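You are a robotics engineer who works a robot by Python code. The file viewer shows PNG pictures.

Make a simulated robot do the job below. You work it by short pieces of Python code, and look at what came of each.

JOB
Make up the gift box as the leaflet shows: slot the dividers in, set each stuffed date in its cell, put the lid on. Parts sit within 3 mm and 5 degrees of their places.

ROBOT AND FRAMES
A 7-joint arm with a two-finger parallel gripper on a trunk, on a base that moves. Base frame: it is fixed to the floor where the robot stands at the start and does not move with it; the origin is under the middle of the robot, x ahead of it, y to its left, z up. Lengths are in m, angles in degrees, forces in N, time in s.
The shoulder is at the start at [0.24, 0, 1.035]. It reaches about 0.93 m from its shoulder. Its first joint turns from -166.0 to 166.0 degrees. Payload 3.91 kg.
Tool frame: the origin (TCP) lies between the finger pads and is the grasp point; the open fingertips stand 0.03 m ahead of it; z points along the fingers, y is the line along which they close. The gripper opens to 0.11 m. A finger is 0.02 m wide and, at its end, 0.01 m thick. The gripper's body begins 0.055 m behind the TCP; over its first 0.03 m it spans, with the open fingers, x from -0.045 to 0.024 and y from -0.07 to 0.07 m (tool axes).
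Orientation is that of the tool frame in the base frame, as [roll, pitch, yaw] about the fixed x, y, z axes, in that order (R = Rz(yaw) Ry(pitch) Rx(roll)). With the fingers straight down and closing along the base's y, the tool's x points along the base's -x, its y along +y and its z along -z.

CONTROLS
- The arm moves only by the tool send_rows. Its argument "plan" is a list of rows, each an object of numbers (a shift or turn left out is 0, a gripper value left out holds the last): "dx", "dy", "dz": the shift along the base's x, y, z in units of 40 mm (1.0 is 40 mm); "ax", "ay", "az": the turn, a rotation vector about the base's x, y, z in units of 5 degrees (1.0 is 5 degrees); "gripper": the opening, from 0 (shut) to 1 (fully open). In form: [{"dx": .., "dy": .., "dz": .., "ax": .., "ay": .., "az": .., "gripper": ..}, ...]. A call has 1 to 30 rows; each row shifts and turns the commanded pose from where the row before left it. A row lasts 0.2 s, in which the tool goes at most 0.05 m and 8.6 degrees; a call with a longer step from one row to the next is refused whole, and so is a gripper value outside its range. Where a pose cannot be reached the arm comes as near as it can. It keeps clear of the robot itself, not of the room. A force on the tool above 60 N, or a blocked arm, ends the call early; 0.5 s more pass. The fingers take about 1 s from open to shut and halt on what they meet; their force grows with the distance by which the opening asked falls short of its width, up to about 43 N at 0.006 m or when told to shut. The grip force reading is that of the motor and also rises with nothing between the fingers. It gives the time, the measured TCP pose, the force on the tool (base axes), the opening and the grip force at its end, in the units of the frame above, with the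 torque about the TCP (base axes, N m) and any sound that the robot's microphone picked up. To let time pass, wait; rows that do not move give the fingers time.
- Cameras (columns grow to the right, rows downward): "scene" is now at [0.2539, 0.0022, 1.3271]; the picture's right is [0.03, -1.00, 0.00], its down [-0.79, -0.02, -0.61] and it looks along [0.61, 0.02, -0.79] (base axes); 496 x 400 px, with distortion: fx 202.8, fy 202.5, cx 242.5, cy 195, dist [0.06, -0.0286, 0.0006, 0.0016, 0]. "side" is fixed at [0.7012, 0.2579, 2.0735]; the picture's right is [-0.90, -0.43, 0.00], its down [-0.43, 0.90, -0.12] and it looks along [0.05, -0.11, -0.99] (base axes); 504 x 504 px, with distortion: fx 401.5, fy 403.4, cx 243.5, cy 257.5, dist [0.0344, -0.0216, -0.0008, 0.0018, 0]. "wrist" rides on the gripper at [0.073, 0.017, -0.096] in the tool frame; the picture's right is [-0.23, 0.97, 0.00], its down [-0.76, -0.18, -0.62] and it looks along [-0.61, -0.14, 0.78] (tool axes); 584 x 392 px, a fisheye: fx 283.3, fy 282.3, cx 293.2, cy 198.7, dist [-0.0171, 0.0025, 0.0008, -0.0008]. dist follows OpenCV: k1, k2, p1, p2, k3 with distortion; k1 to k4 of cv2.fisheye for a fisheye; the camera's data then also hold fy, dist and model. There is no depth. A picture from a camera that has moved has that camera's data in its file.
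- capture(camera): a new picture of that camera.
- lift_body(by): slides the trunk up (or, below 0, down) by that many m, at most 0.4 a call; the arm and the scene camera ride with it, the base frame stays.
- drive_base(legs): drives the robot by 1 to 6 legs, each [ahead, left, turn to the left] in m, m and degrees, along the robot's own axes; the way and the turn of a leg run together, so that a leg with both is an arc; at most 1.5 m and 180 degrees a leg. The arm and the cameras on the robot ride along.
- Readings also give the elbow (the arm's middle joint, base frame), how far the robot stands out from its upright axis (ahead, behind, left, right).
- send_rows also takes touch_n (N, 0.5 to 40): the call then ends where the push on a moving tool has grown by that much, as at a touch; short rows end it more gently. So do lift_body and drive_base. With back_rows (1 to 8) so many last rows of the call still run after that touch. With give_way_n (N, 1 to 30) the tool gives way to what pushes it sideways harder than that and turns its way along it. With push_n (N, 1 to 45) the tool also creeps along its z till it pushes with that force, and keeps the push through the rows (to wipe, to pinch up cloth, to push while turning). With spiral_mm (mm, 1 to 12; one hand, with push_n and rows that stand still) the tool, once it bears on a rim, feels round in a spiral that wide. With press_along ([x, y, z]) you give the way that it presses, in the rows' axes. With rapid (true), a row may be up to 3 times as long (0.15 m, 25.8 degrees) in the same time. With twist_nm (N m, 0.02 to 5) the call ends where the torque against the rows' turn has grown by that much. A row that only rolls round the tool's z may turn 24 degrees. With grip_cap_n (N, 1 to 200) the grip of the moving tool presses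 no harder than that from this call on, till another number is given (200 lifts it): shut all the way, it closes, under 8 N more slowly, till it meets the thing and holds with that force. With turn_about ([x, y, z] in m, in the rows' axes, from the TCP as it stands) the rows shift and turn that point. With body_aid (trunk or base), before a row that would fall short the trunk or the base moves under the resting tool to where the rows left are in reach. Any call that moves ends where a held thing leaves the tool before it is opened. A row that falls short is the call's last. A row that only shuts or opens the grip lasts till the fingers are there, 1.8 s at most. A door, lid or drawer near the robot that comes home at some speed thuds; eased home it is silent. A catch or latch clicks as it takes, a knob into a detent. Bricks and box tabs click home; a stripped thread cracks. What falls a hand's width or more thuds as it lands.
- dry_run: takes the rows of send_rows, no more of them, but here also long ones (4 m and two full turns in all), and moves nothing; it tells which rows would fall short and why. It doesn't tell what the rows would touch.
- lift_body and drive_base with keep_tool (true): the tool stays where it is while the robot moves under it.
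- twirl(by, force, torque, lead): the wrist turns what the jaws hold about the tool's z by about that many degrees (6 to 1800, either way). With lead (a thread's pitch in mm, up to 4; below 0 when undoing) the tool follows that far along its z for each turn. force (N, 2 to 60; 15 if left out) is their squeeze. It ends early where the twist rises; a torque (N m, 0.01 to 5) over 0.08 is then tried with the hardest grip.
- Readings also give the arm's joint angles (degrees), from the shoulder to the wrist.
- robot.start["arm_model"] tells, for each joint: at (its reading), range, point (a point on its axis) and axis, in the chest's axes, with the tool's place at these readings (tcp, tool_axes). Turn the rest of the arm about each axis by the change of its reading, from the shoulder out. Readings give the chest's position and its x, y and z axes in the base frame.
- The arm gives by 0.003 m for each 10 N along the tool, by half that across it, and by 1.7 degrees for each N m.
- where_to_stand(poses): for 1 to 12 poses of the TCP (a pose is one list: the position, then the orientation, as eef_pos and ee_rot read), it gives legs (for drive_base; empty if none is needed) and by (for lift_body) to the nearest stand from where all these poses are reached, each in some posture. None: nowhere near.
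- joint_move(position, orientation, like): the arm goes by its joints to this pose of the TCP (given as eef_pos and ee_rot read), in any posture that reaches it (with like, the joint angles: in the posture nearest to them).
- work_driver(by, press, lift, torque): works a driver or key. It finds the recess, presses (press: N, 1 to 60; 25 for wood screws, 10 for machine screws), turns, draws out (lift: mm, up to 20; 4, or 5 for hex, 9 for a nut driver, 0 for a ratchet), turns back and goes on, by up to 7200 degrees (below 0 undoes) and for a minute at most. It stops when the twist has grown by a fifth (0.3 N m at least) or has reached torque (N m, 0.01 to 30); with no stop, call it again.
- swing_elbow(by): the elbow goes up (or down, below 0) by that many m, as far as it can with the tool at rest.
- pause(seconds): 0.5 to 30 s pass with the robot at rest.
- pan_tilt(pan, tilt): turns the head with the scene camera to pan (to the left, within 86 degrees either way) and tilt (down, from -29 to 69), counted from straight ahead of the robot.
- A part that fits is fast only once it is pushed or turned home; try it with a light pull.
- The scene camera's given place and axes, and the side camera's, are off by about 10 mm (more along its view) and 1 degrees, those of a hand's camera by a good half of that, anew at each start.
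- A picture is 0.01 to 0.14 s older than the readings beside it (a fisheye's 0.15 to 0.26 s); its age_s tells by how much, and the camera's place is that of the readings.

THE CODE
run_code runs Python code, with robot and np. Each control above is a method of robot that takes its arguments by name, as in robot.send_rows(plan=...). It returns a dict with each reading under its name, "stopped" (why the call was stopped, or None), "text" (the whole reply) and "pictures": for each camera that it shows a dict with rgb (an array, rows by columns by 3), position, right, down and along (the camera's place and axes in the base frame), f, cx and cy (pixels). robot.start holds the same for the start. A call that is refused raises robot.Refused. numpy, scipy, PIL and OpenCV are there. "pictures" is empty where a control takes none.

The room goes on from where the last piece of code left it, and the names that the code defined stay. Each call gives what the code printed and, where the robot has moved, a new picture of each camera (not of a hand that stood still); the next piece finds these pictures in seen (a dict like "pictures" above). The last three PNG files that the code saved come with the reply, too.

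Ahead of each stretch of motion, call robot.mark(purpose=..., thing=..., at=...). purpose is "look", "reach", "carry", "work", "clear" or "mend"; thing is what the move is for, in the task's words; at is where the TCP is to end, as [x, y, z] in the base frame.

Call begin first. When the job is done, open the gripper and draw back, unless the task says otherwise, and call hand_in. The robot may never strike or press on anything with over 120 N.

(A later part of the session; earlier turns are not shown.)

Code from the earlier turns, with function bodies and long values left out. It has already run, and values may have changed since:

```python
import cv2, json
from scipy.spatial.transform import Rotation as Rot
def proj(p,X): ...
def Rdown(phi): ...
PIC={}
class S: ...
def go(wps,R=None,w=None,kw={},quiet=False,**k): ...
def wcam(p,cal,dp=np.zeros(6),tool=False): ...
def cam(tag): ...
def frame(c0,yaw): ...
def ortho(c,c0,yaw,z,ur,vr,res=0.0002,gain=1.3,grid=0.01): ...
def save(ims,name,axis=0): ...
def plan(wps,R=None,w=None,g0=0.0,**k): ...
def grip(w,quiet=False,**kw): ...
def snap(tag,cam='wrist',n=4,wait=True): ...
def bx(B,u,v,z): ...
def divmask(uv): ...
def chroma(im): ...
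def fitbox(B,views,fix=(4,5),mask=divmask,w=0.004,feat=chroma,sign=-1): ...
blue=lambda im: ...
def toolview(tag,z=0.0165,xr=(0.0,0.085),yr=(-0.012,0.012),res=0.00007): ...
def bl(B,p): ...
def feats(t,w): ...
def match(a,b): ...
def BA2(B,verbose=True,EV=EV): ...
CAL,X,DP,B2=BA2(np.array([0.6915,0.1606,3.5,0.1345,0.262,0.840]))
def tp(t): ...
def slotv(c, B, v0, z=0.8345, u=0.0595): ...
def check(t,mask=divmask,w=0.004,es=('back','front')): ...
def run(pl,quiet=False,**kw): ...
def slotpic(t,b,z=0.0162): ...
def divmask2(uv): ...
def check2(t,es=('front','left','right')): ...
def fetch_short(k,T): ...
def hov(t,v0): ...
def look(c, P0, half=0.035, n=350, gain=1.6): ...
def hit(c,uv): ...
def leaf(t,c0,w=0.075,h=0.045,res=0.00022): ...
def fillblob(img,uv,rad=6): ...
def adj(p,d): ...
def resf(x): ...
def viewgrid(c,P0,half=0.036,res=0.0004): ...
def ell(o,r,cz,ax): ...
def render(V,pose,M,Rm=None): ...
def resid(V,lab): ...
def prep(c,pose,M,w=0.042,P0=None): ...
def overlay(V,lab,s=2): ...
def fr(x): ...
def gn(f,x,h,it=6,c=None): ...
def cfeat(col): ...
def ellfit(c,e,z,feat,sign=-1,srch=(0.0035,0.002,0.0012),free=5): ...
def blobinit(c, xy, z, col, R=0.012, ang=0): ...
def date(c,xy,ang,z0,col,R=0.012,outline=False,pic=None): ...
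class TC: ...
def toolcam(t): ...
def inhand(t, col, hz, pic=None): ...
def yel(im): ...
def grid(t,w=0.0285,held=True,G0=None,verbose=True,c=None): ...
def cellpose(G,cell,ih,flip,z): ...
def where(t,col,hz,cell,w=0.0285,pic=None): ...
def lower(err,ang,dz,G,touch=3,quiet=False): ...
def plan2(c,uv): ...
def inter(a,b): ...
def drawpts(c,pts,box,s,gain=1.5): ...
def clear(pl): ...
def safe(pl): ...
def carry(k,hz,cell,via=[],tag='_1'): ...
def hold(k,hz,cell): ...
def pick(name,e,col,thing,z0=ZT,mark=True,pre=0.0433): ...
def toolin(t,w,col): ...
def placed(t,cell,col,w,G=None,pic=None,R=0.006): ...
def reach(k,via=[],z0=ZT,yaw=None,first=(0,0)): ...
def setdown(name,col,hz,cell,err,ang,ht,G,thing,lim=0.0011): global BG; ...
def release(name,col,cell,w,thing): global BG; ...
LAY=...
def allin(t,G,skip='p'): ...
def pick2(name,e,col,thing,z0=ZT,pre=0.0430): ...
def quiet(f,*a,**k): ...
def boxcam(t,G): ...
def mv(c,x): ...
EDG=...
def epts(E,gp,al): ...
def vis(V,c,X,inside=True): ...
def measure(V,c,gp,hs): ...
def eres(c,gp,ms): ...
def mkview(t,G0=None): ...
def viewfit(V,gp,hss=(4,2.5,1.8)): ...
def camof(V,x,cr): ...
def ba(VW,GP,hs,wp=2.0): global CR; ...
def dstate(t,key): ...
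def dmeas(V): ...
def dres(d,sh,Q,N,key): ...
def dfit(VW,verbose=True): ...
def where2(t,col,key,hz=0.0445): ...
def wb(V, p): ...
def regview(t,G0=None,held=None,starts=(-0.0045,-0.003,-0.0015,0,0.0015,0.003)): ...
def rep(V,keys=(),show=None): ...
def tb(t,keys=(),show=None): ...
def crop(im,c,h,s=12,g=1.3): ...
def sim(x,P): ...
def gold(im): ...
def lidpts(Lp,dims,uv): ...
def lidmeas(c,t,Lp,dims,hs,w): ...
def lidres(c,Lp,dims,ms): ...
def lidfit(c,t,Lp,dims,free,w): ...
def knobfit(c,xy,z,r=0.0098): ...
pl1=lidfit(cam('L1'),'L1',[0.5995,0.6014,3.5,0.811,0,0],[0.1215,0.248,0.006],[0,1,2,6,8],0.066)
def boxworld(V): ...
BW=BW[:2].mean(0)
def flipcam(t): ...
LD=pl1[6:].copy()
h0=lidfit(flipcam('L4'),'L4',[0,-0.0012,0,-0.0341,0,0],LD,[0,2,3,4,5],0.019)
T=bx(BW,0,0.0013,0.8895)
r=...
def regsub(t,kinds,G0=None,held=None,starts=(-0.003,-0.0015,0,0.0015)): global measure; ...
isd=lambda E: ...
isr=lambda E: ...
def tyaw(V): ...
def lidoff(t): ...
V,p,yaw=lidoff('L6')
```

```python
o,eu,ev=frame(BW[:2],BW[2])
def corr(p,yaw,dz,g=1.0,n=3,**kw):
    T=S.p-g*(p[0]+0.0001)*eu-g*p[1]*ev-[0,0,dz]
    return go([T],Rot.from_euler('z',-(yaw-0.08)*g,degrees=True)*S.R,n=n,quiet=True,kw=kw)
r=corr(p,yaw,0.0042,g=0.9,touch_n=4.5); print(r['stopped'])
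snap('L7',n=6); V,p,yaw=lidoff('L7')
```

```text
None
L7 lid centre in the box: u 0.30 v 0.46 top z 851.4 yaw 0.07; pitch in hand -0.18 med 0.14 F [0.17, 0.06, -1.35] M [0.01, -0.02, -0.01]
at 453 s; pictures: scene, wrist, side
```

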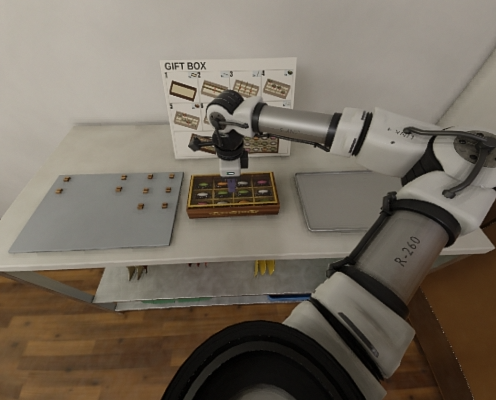

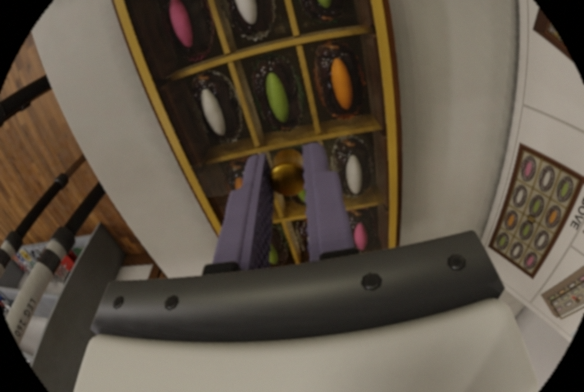

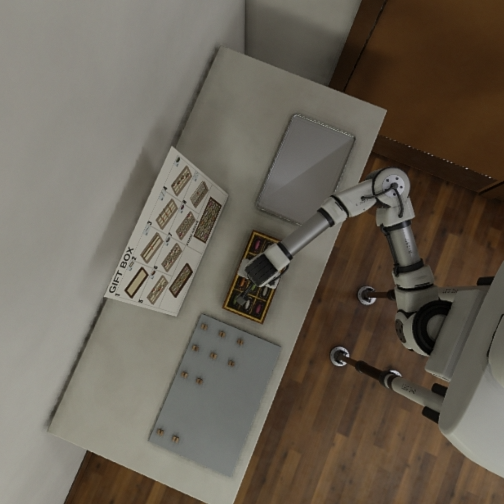

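```python
T=S.p-0.8*(p[0]+0.0001)*eu-0.8*p[1]*ev
r=go([T-[0,0,0.0008],T-[0,0,0.0062]],n=6,rad=0.0004,quiet=True,kw=dict(touch_n=4)); print(r['stopped'],r['force'],r['moment'])
snap('L8',n=6); V,p,yaw=lidoff('L8')
save(ortho(V['c'],(0,0),0,0.842,(-0.08,0.08),(-0.12,0.12),0.0002,gain=1.5),'a.png')
```

```text
None [-0.2, -0.3, -0.8] [0.1, 0.05, -0.03]
L8 lid centre in the box: u -0.24 v 0.59 top z 845.3 yaw 0.02; pitch in hand 0.76 med 0.16 F [0.35, -0.05, -0.55] M [0.03, 0.05, 0.0]
at 455 s; pictures: scene, wrist, side, a.png
```

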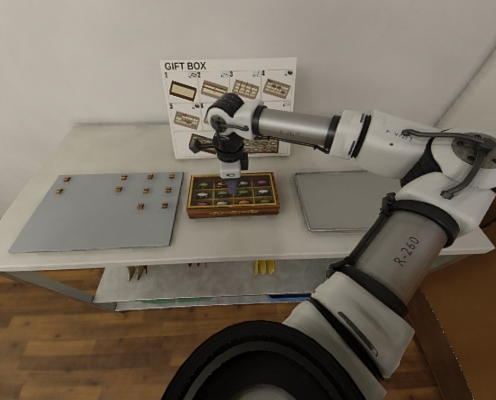

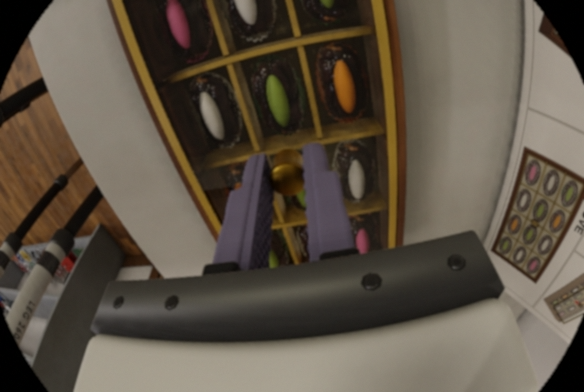

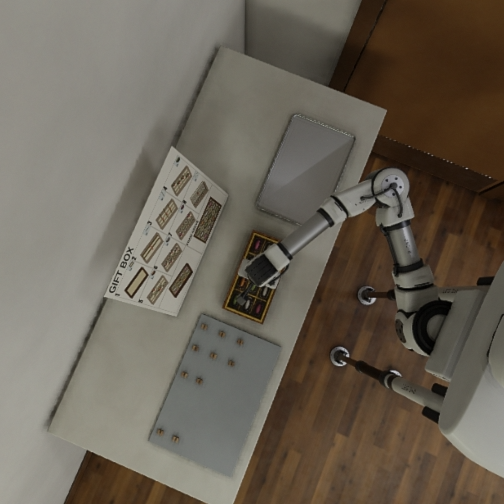

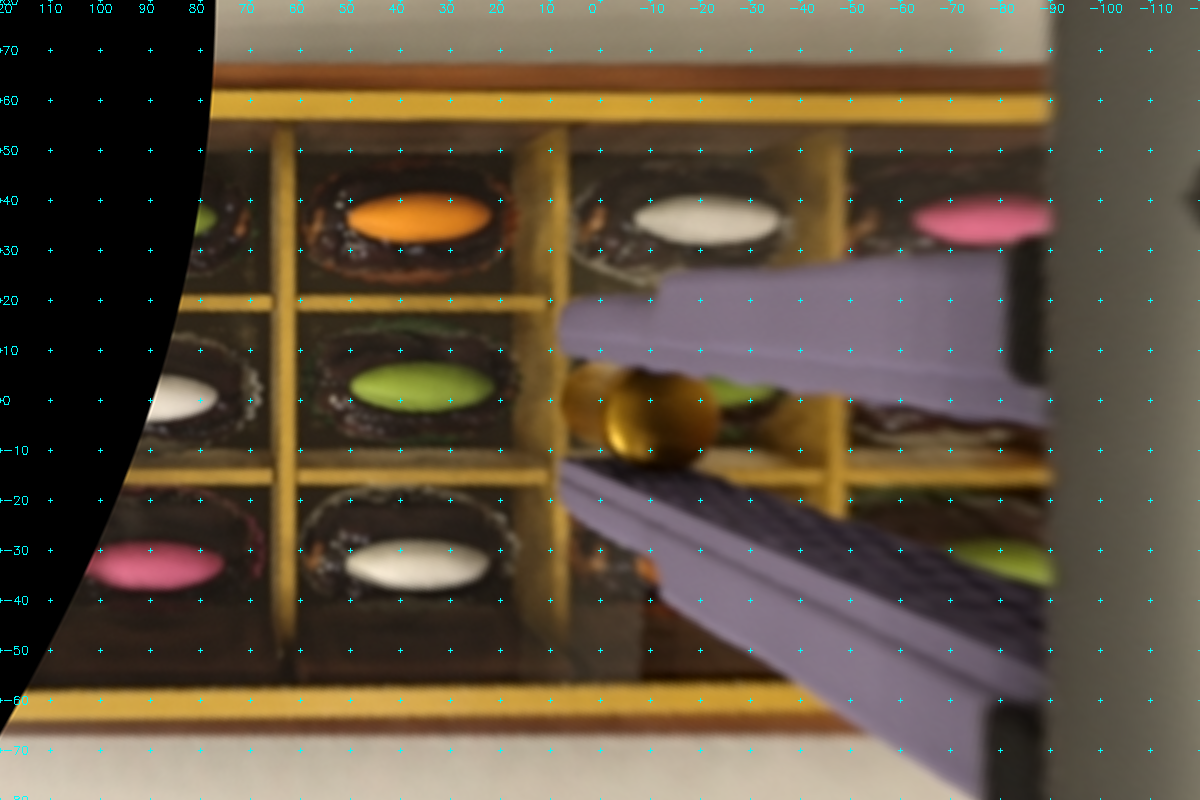

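```python
r=go([S.p-0.0011*ev+0.0003*eu],n=3,quiet=True,kw=dict(touch_n=4)); print(r['stopped'],r['force'],r['moment'])
snap('L9',n=6); V,p,yaw=lidoff('L9')
```

```text
None [-0.5, -0.1, -1.9] [0.0, -0.03, -0.02]
L9 lid centre in the box: u 0.29 v -0.43 top z 844.4 yaw 0.13; pitch in hand 1.09 med 0.14 F [0.21, 0.28, -1.8] M [0.01, 0.01, 0.03]
at 456 s; pictures: scene, wrist, side
```

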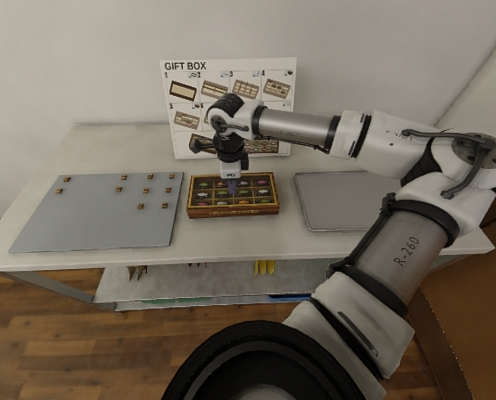

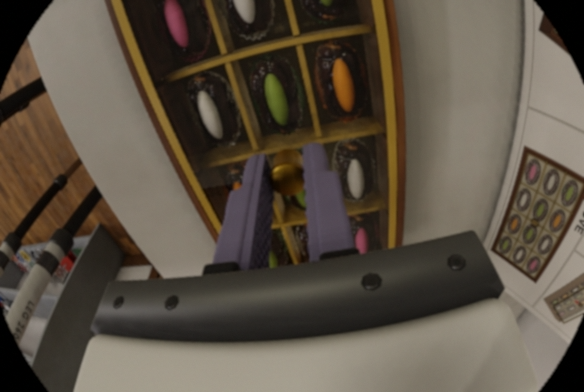

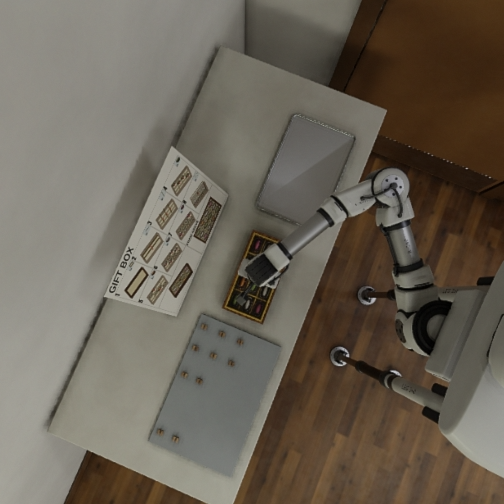

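```python
r=go([S.p-[0,0,0.0025]-0.0002*ev-0.0001*eu],n=4,quiet=True,kw=dict(touch_n=4)); print(r['stopped'],r['force'],r['moment'])
snap('L10',n=6); V,p,yaw=lidoff('L10')
save(ortho(V['c'],(0,0),0,0.842,(-0.08,0.08),(-0.12,0.12),0.0002,gain=1.5),'a.png')
snap('scL10',cam='scene',n=8); c=PIC['scL10']; px=proj(c,[BW[0],BW[1],0.83])[0]; x,y=int(px[0]),int(px[1])
save(np.clip(cv2.resize(c['rgb'][y-35:y+35,x-60:x+60],None,fx=10,fy=10,interpolation=cv2.INTER_CUBIC)*1.8,0,255).astype(np.uint8),'b.png')
```

```text
None [0.0, -0.2, -0.4] [-0.05, 0.0, -0.02]
L10 lid centre in the box: u 0.31 v -0.53 top z 842.4 yaw 0.08; pitch in hand 0.56 med 0.15 F [-0.02, 0.09, -1.22] M [-0.07, 0.03, 0.03]
at 458 s; pictures: scene, wrist, side, a.png, b.png
```

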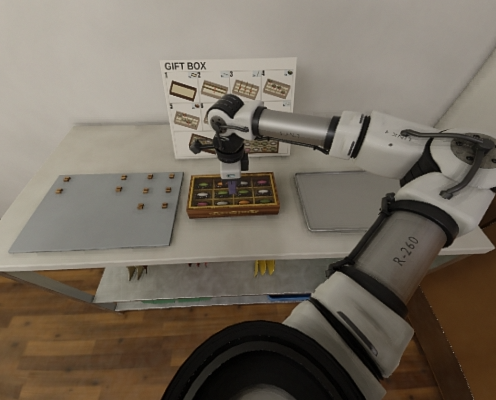

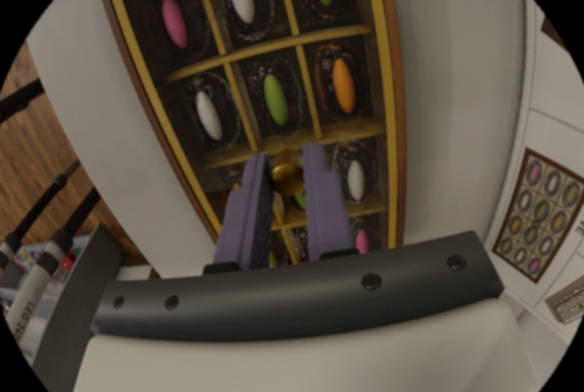

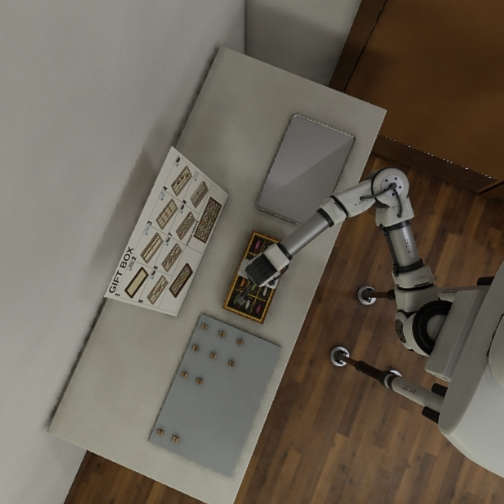

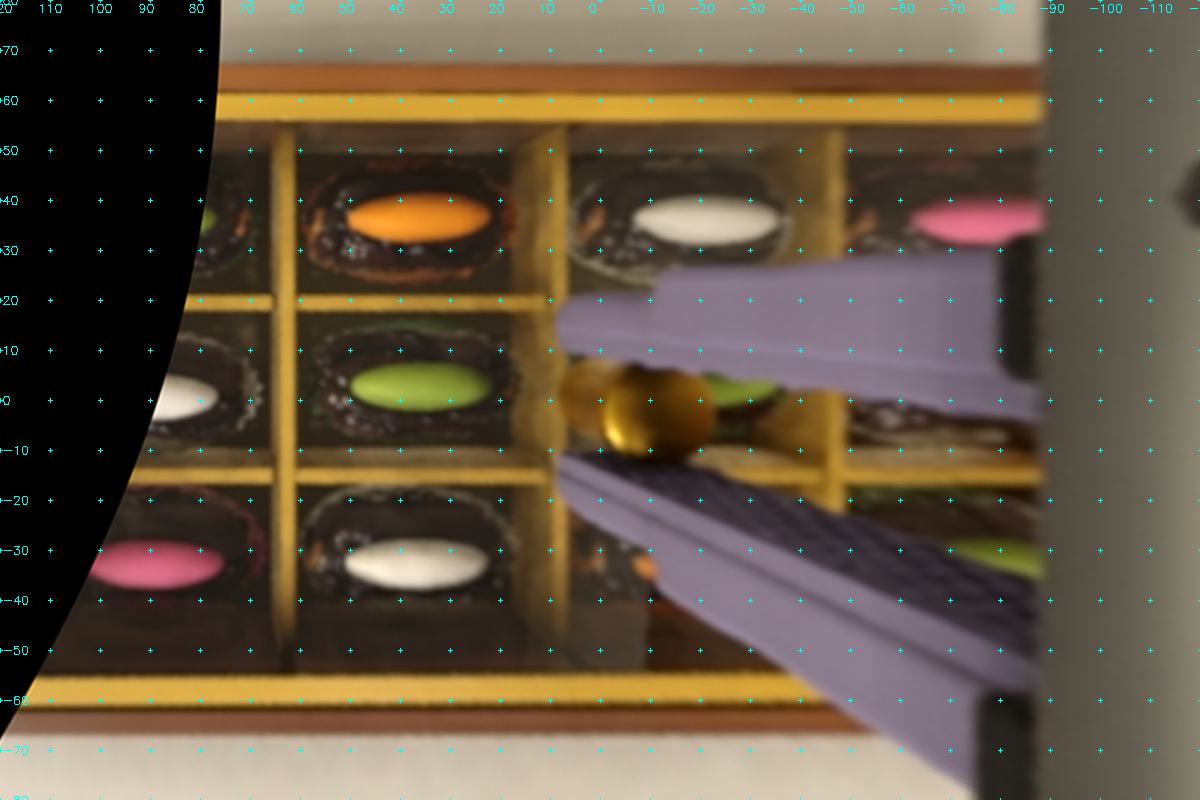

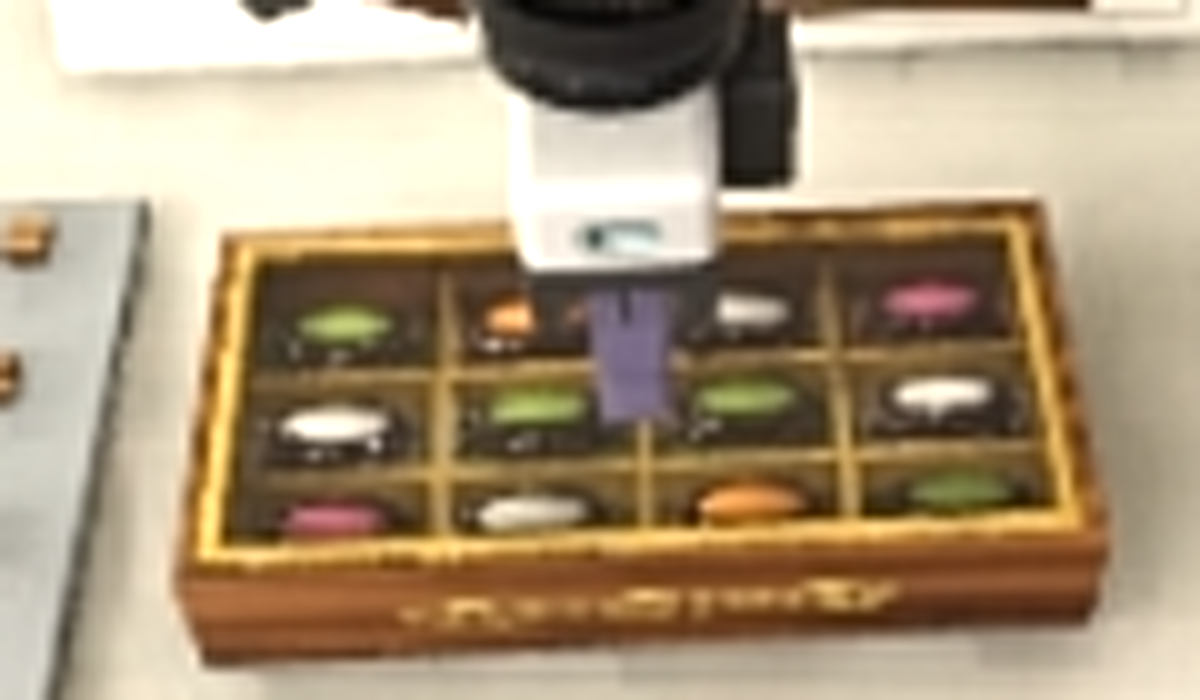

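```python
robot.mark(purpose='work',thing='lid',at=[S.p[0],S.p[1],S.p[2]-0.002])
r=go([S.p-[0,0,0.0048]],n=7,quiet=True,kw=dict(touch_n=12)); print(r['stopped'],r['force'],r['moment'],r.get('sound'), [l for l in r['text'].split('\n') if 'sound' in l or 'click' in l])
snap('L11',n=6); V,p,yaw=lidoff('L11'); print(tp('L11')[0],S.p,S.last['opening'])
save(ortho(V['c'],(0,0),0,0.842,(-0.08,0.08),(-0.12,0.12),0.0002,gain=1.5),'a.png')
```

```text
None [1.1, -0.9, 7.9] [-0.02, -0.02, 0.02] None []
L11 lid centre in the box: u -0.39 v -0.71 top z 841.3 yaw 0.08; pitch in hand 0.01 med 0.15 F [0.43, -0.46, 7.11] M [-0.06, 0.0, -0.02]
[0.6997 0.1631 0.8753] [0.6985 0.1635 0.8718] 0.0181
at 460 s; pictures: scene, wrist, side, a.png
```

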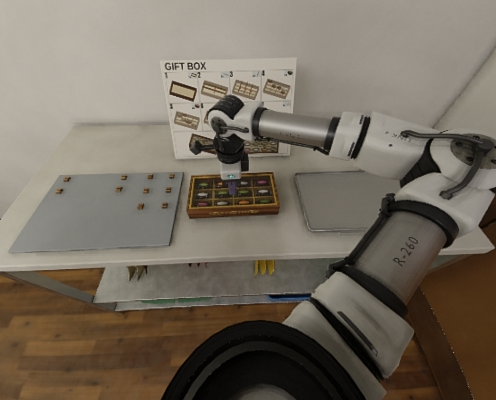

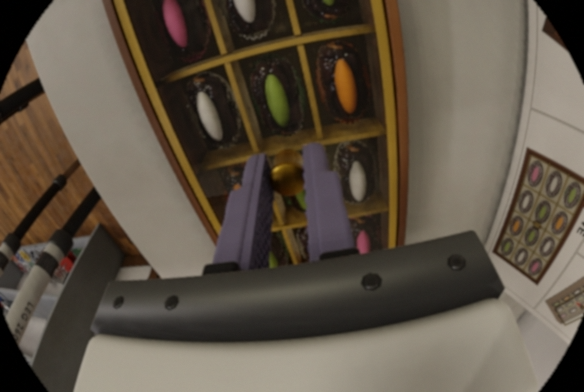

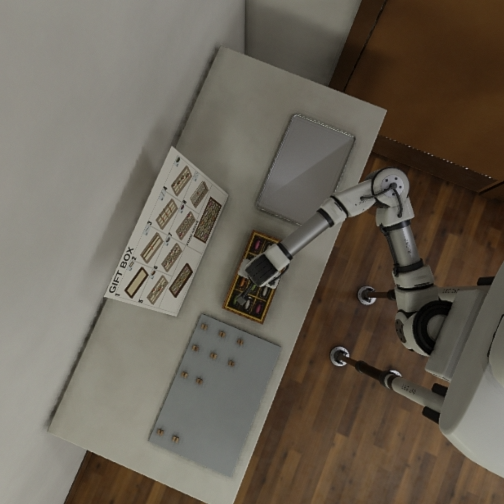

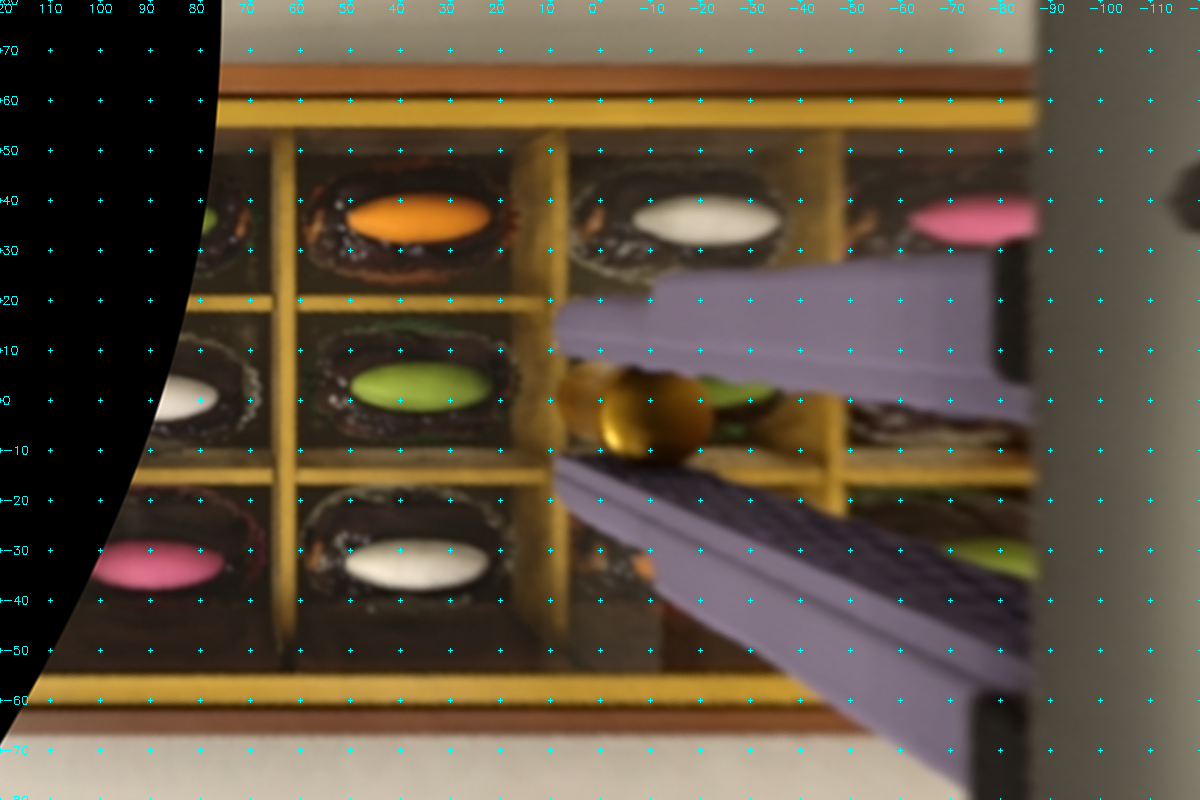

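```python
END=np.array([0.66,0.10,0.99])
robot.mark(purpose='clear',thing='lid',at=END.tolist())
r=go([S.p+[0,0,0.0022]],n=2,quiet=True); r=grip(0.05,quiet=True); print(r['opening'],r['force'])
assert r['opening']>0.04
r=run(safe(plan([np.r_[S.p[:2],0.94],END],None,None,v=0.035,rad=0.04)),quiet=True); print(r['stopped'],r['eef_pos'])
snap('F1',n=8); snap('sdF',cam='side',n=8); snap('scF',cam='scene',n=8)
save(ortho(cam('F1'),BW[:2],BW[2],0.842,(-0.08,0.08),(-0.145,0.145),0.00024,gain=1.5),'a.png')
c=PIC['scF']; px=proj(c,[BW[0],BW[1],0.83])[0]; x,y=int(px[0]),int(px[1])
save(np.clip(cv2.resize(c['rgb'][y-35:y+35,x-60:x+60],None,fx=10,fy=10,interpolation=cv2.INTER_CUBIC)*1.8,0,255).astype(np.uint8),'b.png')
```

```text
0.0499 [-0.5, -0.4, -0.3]
  path 7 rows; every row is in reach ; clear of leaflet, wall (np.float64(0.159), np.float64(0.374))
None [0.6607, 0.0976, 0.9902]
at 464 s; pictures: scene, wrist, side, a.png, b.png
```

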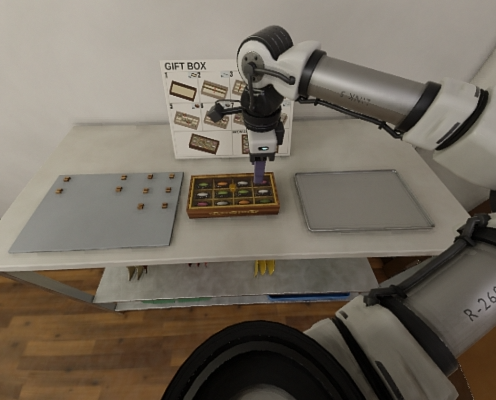

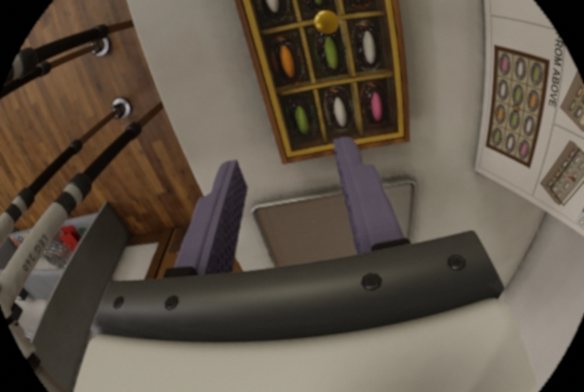

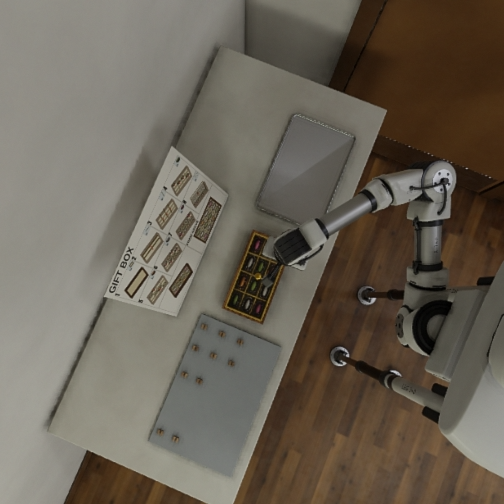

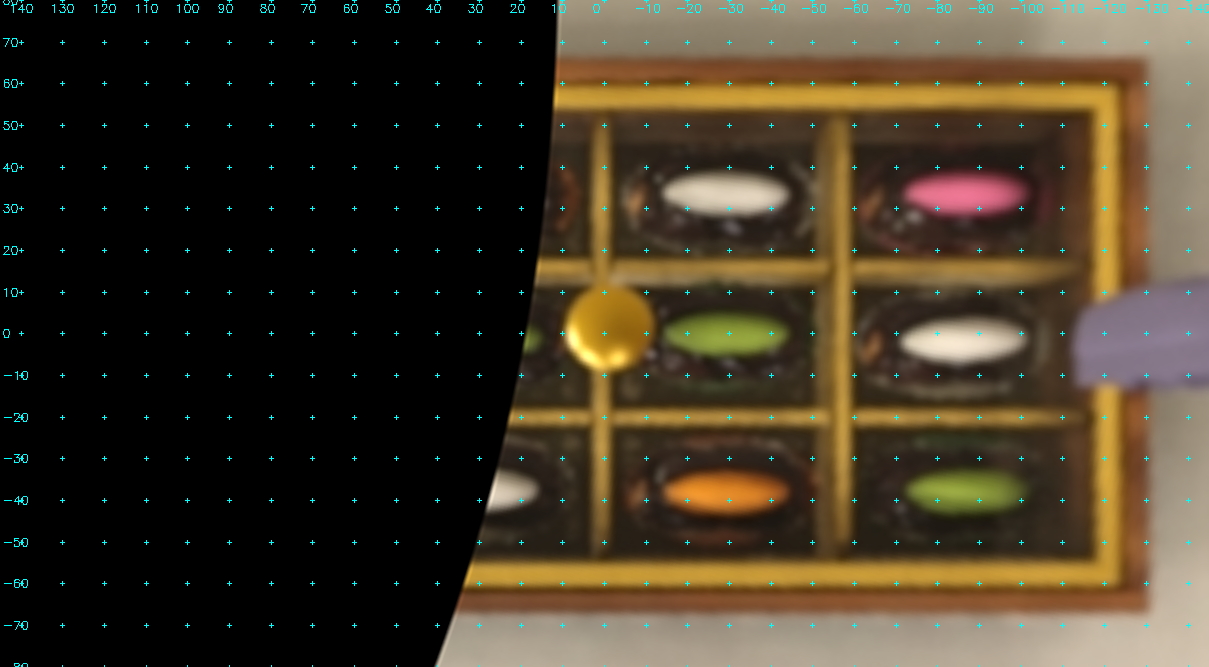

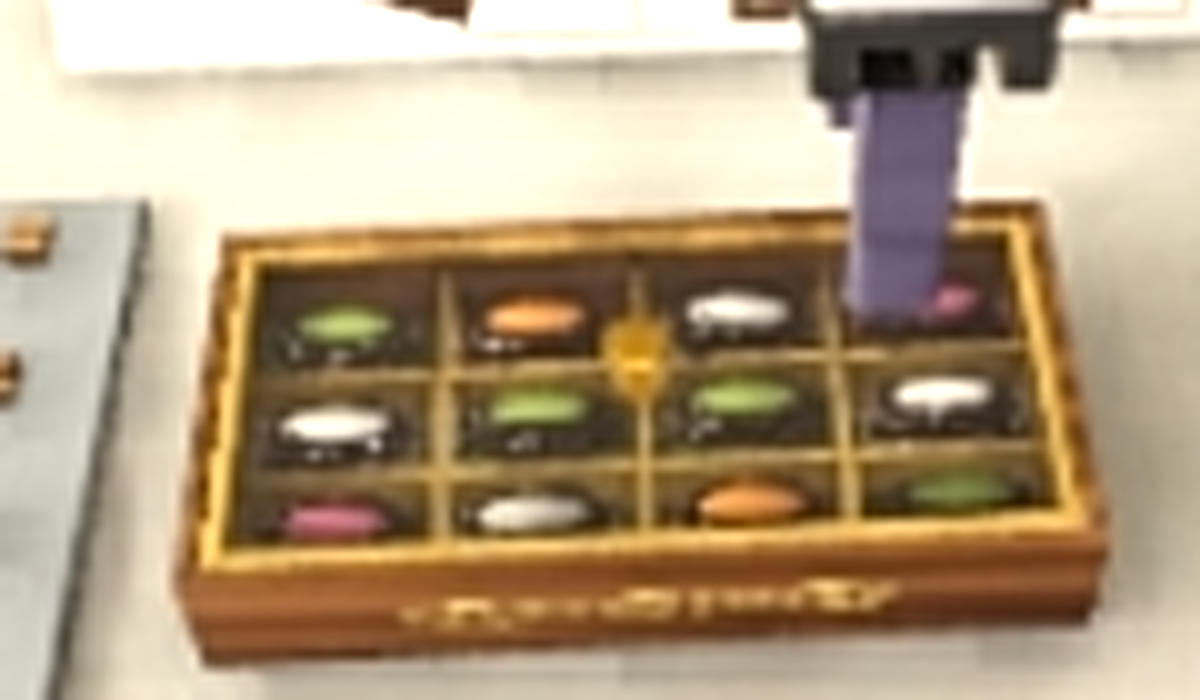

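```python
for t in('L11','F1'):
    try:
        V=regsub(t,isd,held=(t=='L11')); rep(V,list(LAY))
    except Exception as ex: print(t,ex)
im=np.rot90(PIC['F1']['rgb'][30:180,470:570],1)
save(np.clip(cv2.resize(np.ascontiguousarray(im),None,fx=7,fy=7,interpolation=cv2.INTER_CUBIC)*1.5,0,255).astype(np.uint8),'a.png')
```

```text
L11 tool [ -0.1   0.6 875.4] w 0.0499 F [0.05, 0.16, 0.07] med 0.15   o(1, 0.5) (-1.1,1.2,1.8)  w(1, -0.5) (-1.7,-0.9,-1.8)  w(-1, 0.5) (1.2,1.6,1.3)
    v edges: v2-:-0.2(15) v3-:-0.1(27) v1+:0.2(6) v2+:-0.1(17) v3+:-0.1(23)
numpy/_core/fromnumeric.py:3860: RuntimeWarning: Mean of empty slice.
  return _methods._mean(a, axis=axis, dtype=dtype,
numpy/_core/_methods.py:144: RuntimeWarning: invalid value encountered in scalar divide
  ret = ret.dtype.type(ret / rcount)
F1 tool [-43.2 -61.5 989.2] w 0.0499 F [0.05, 0.16, 0.07] med nan   w(0, -1.5) (-0.0,1.3,1.9)  o(-1, -0.5) (0.7,-0.1,1.0)
    v edges:
at 464 s; pictures: a.png
```

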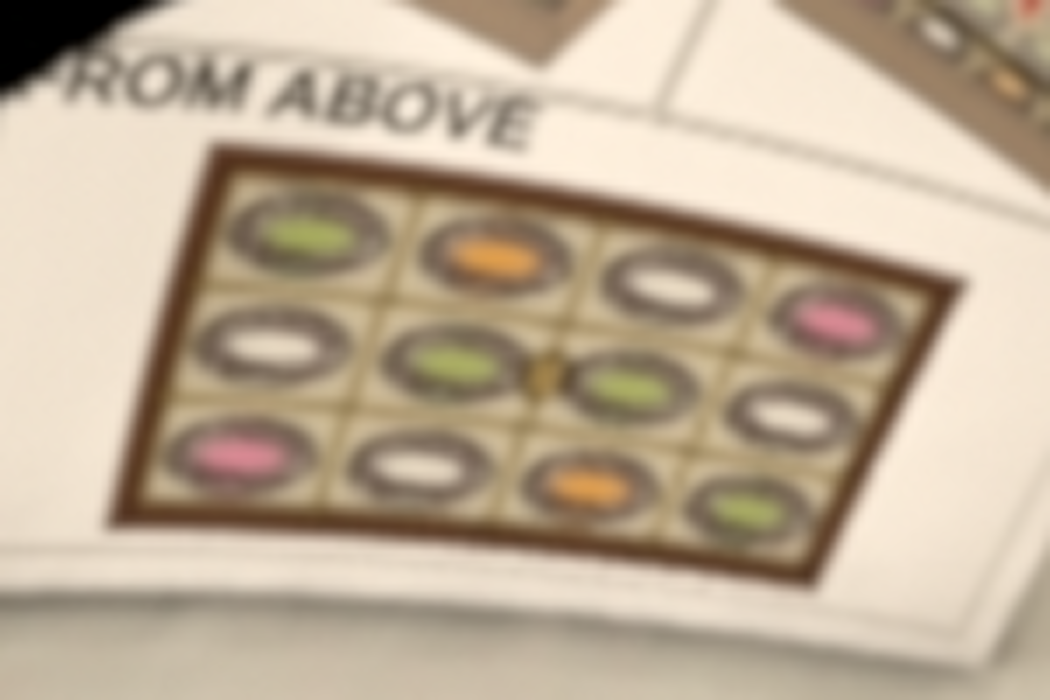

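Request:
hand_in()

```text
Handed in.
```

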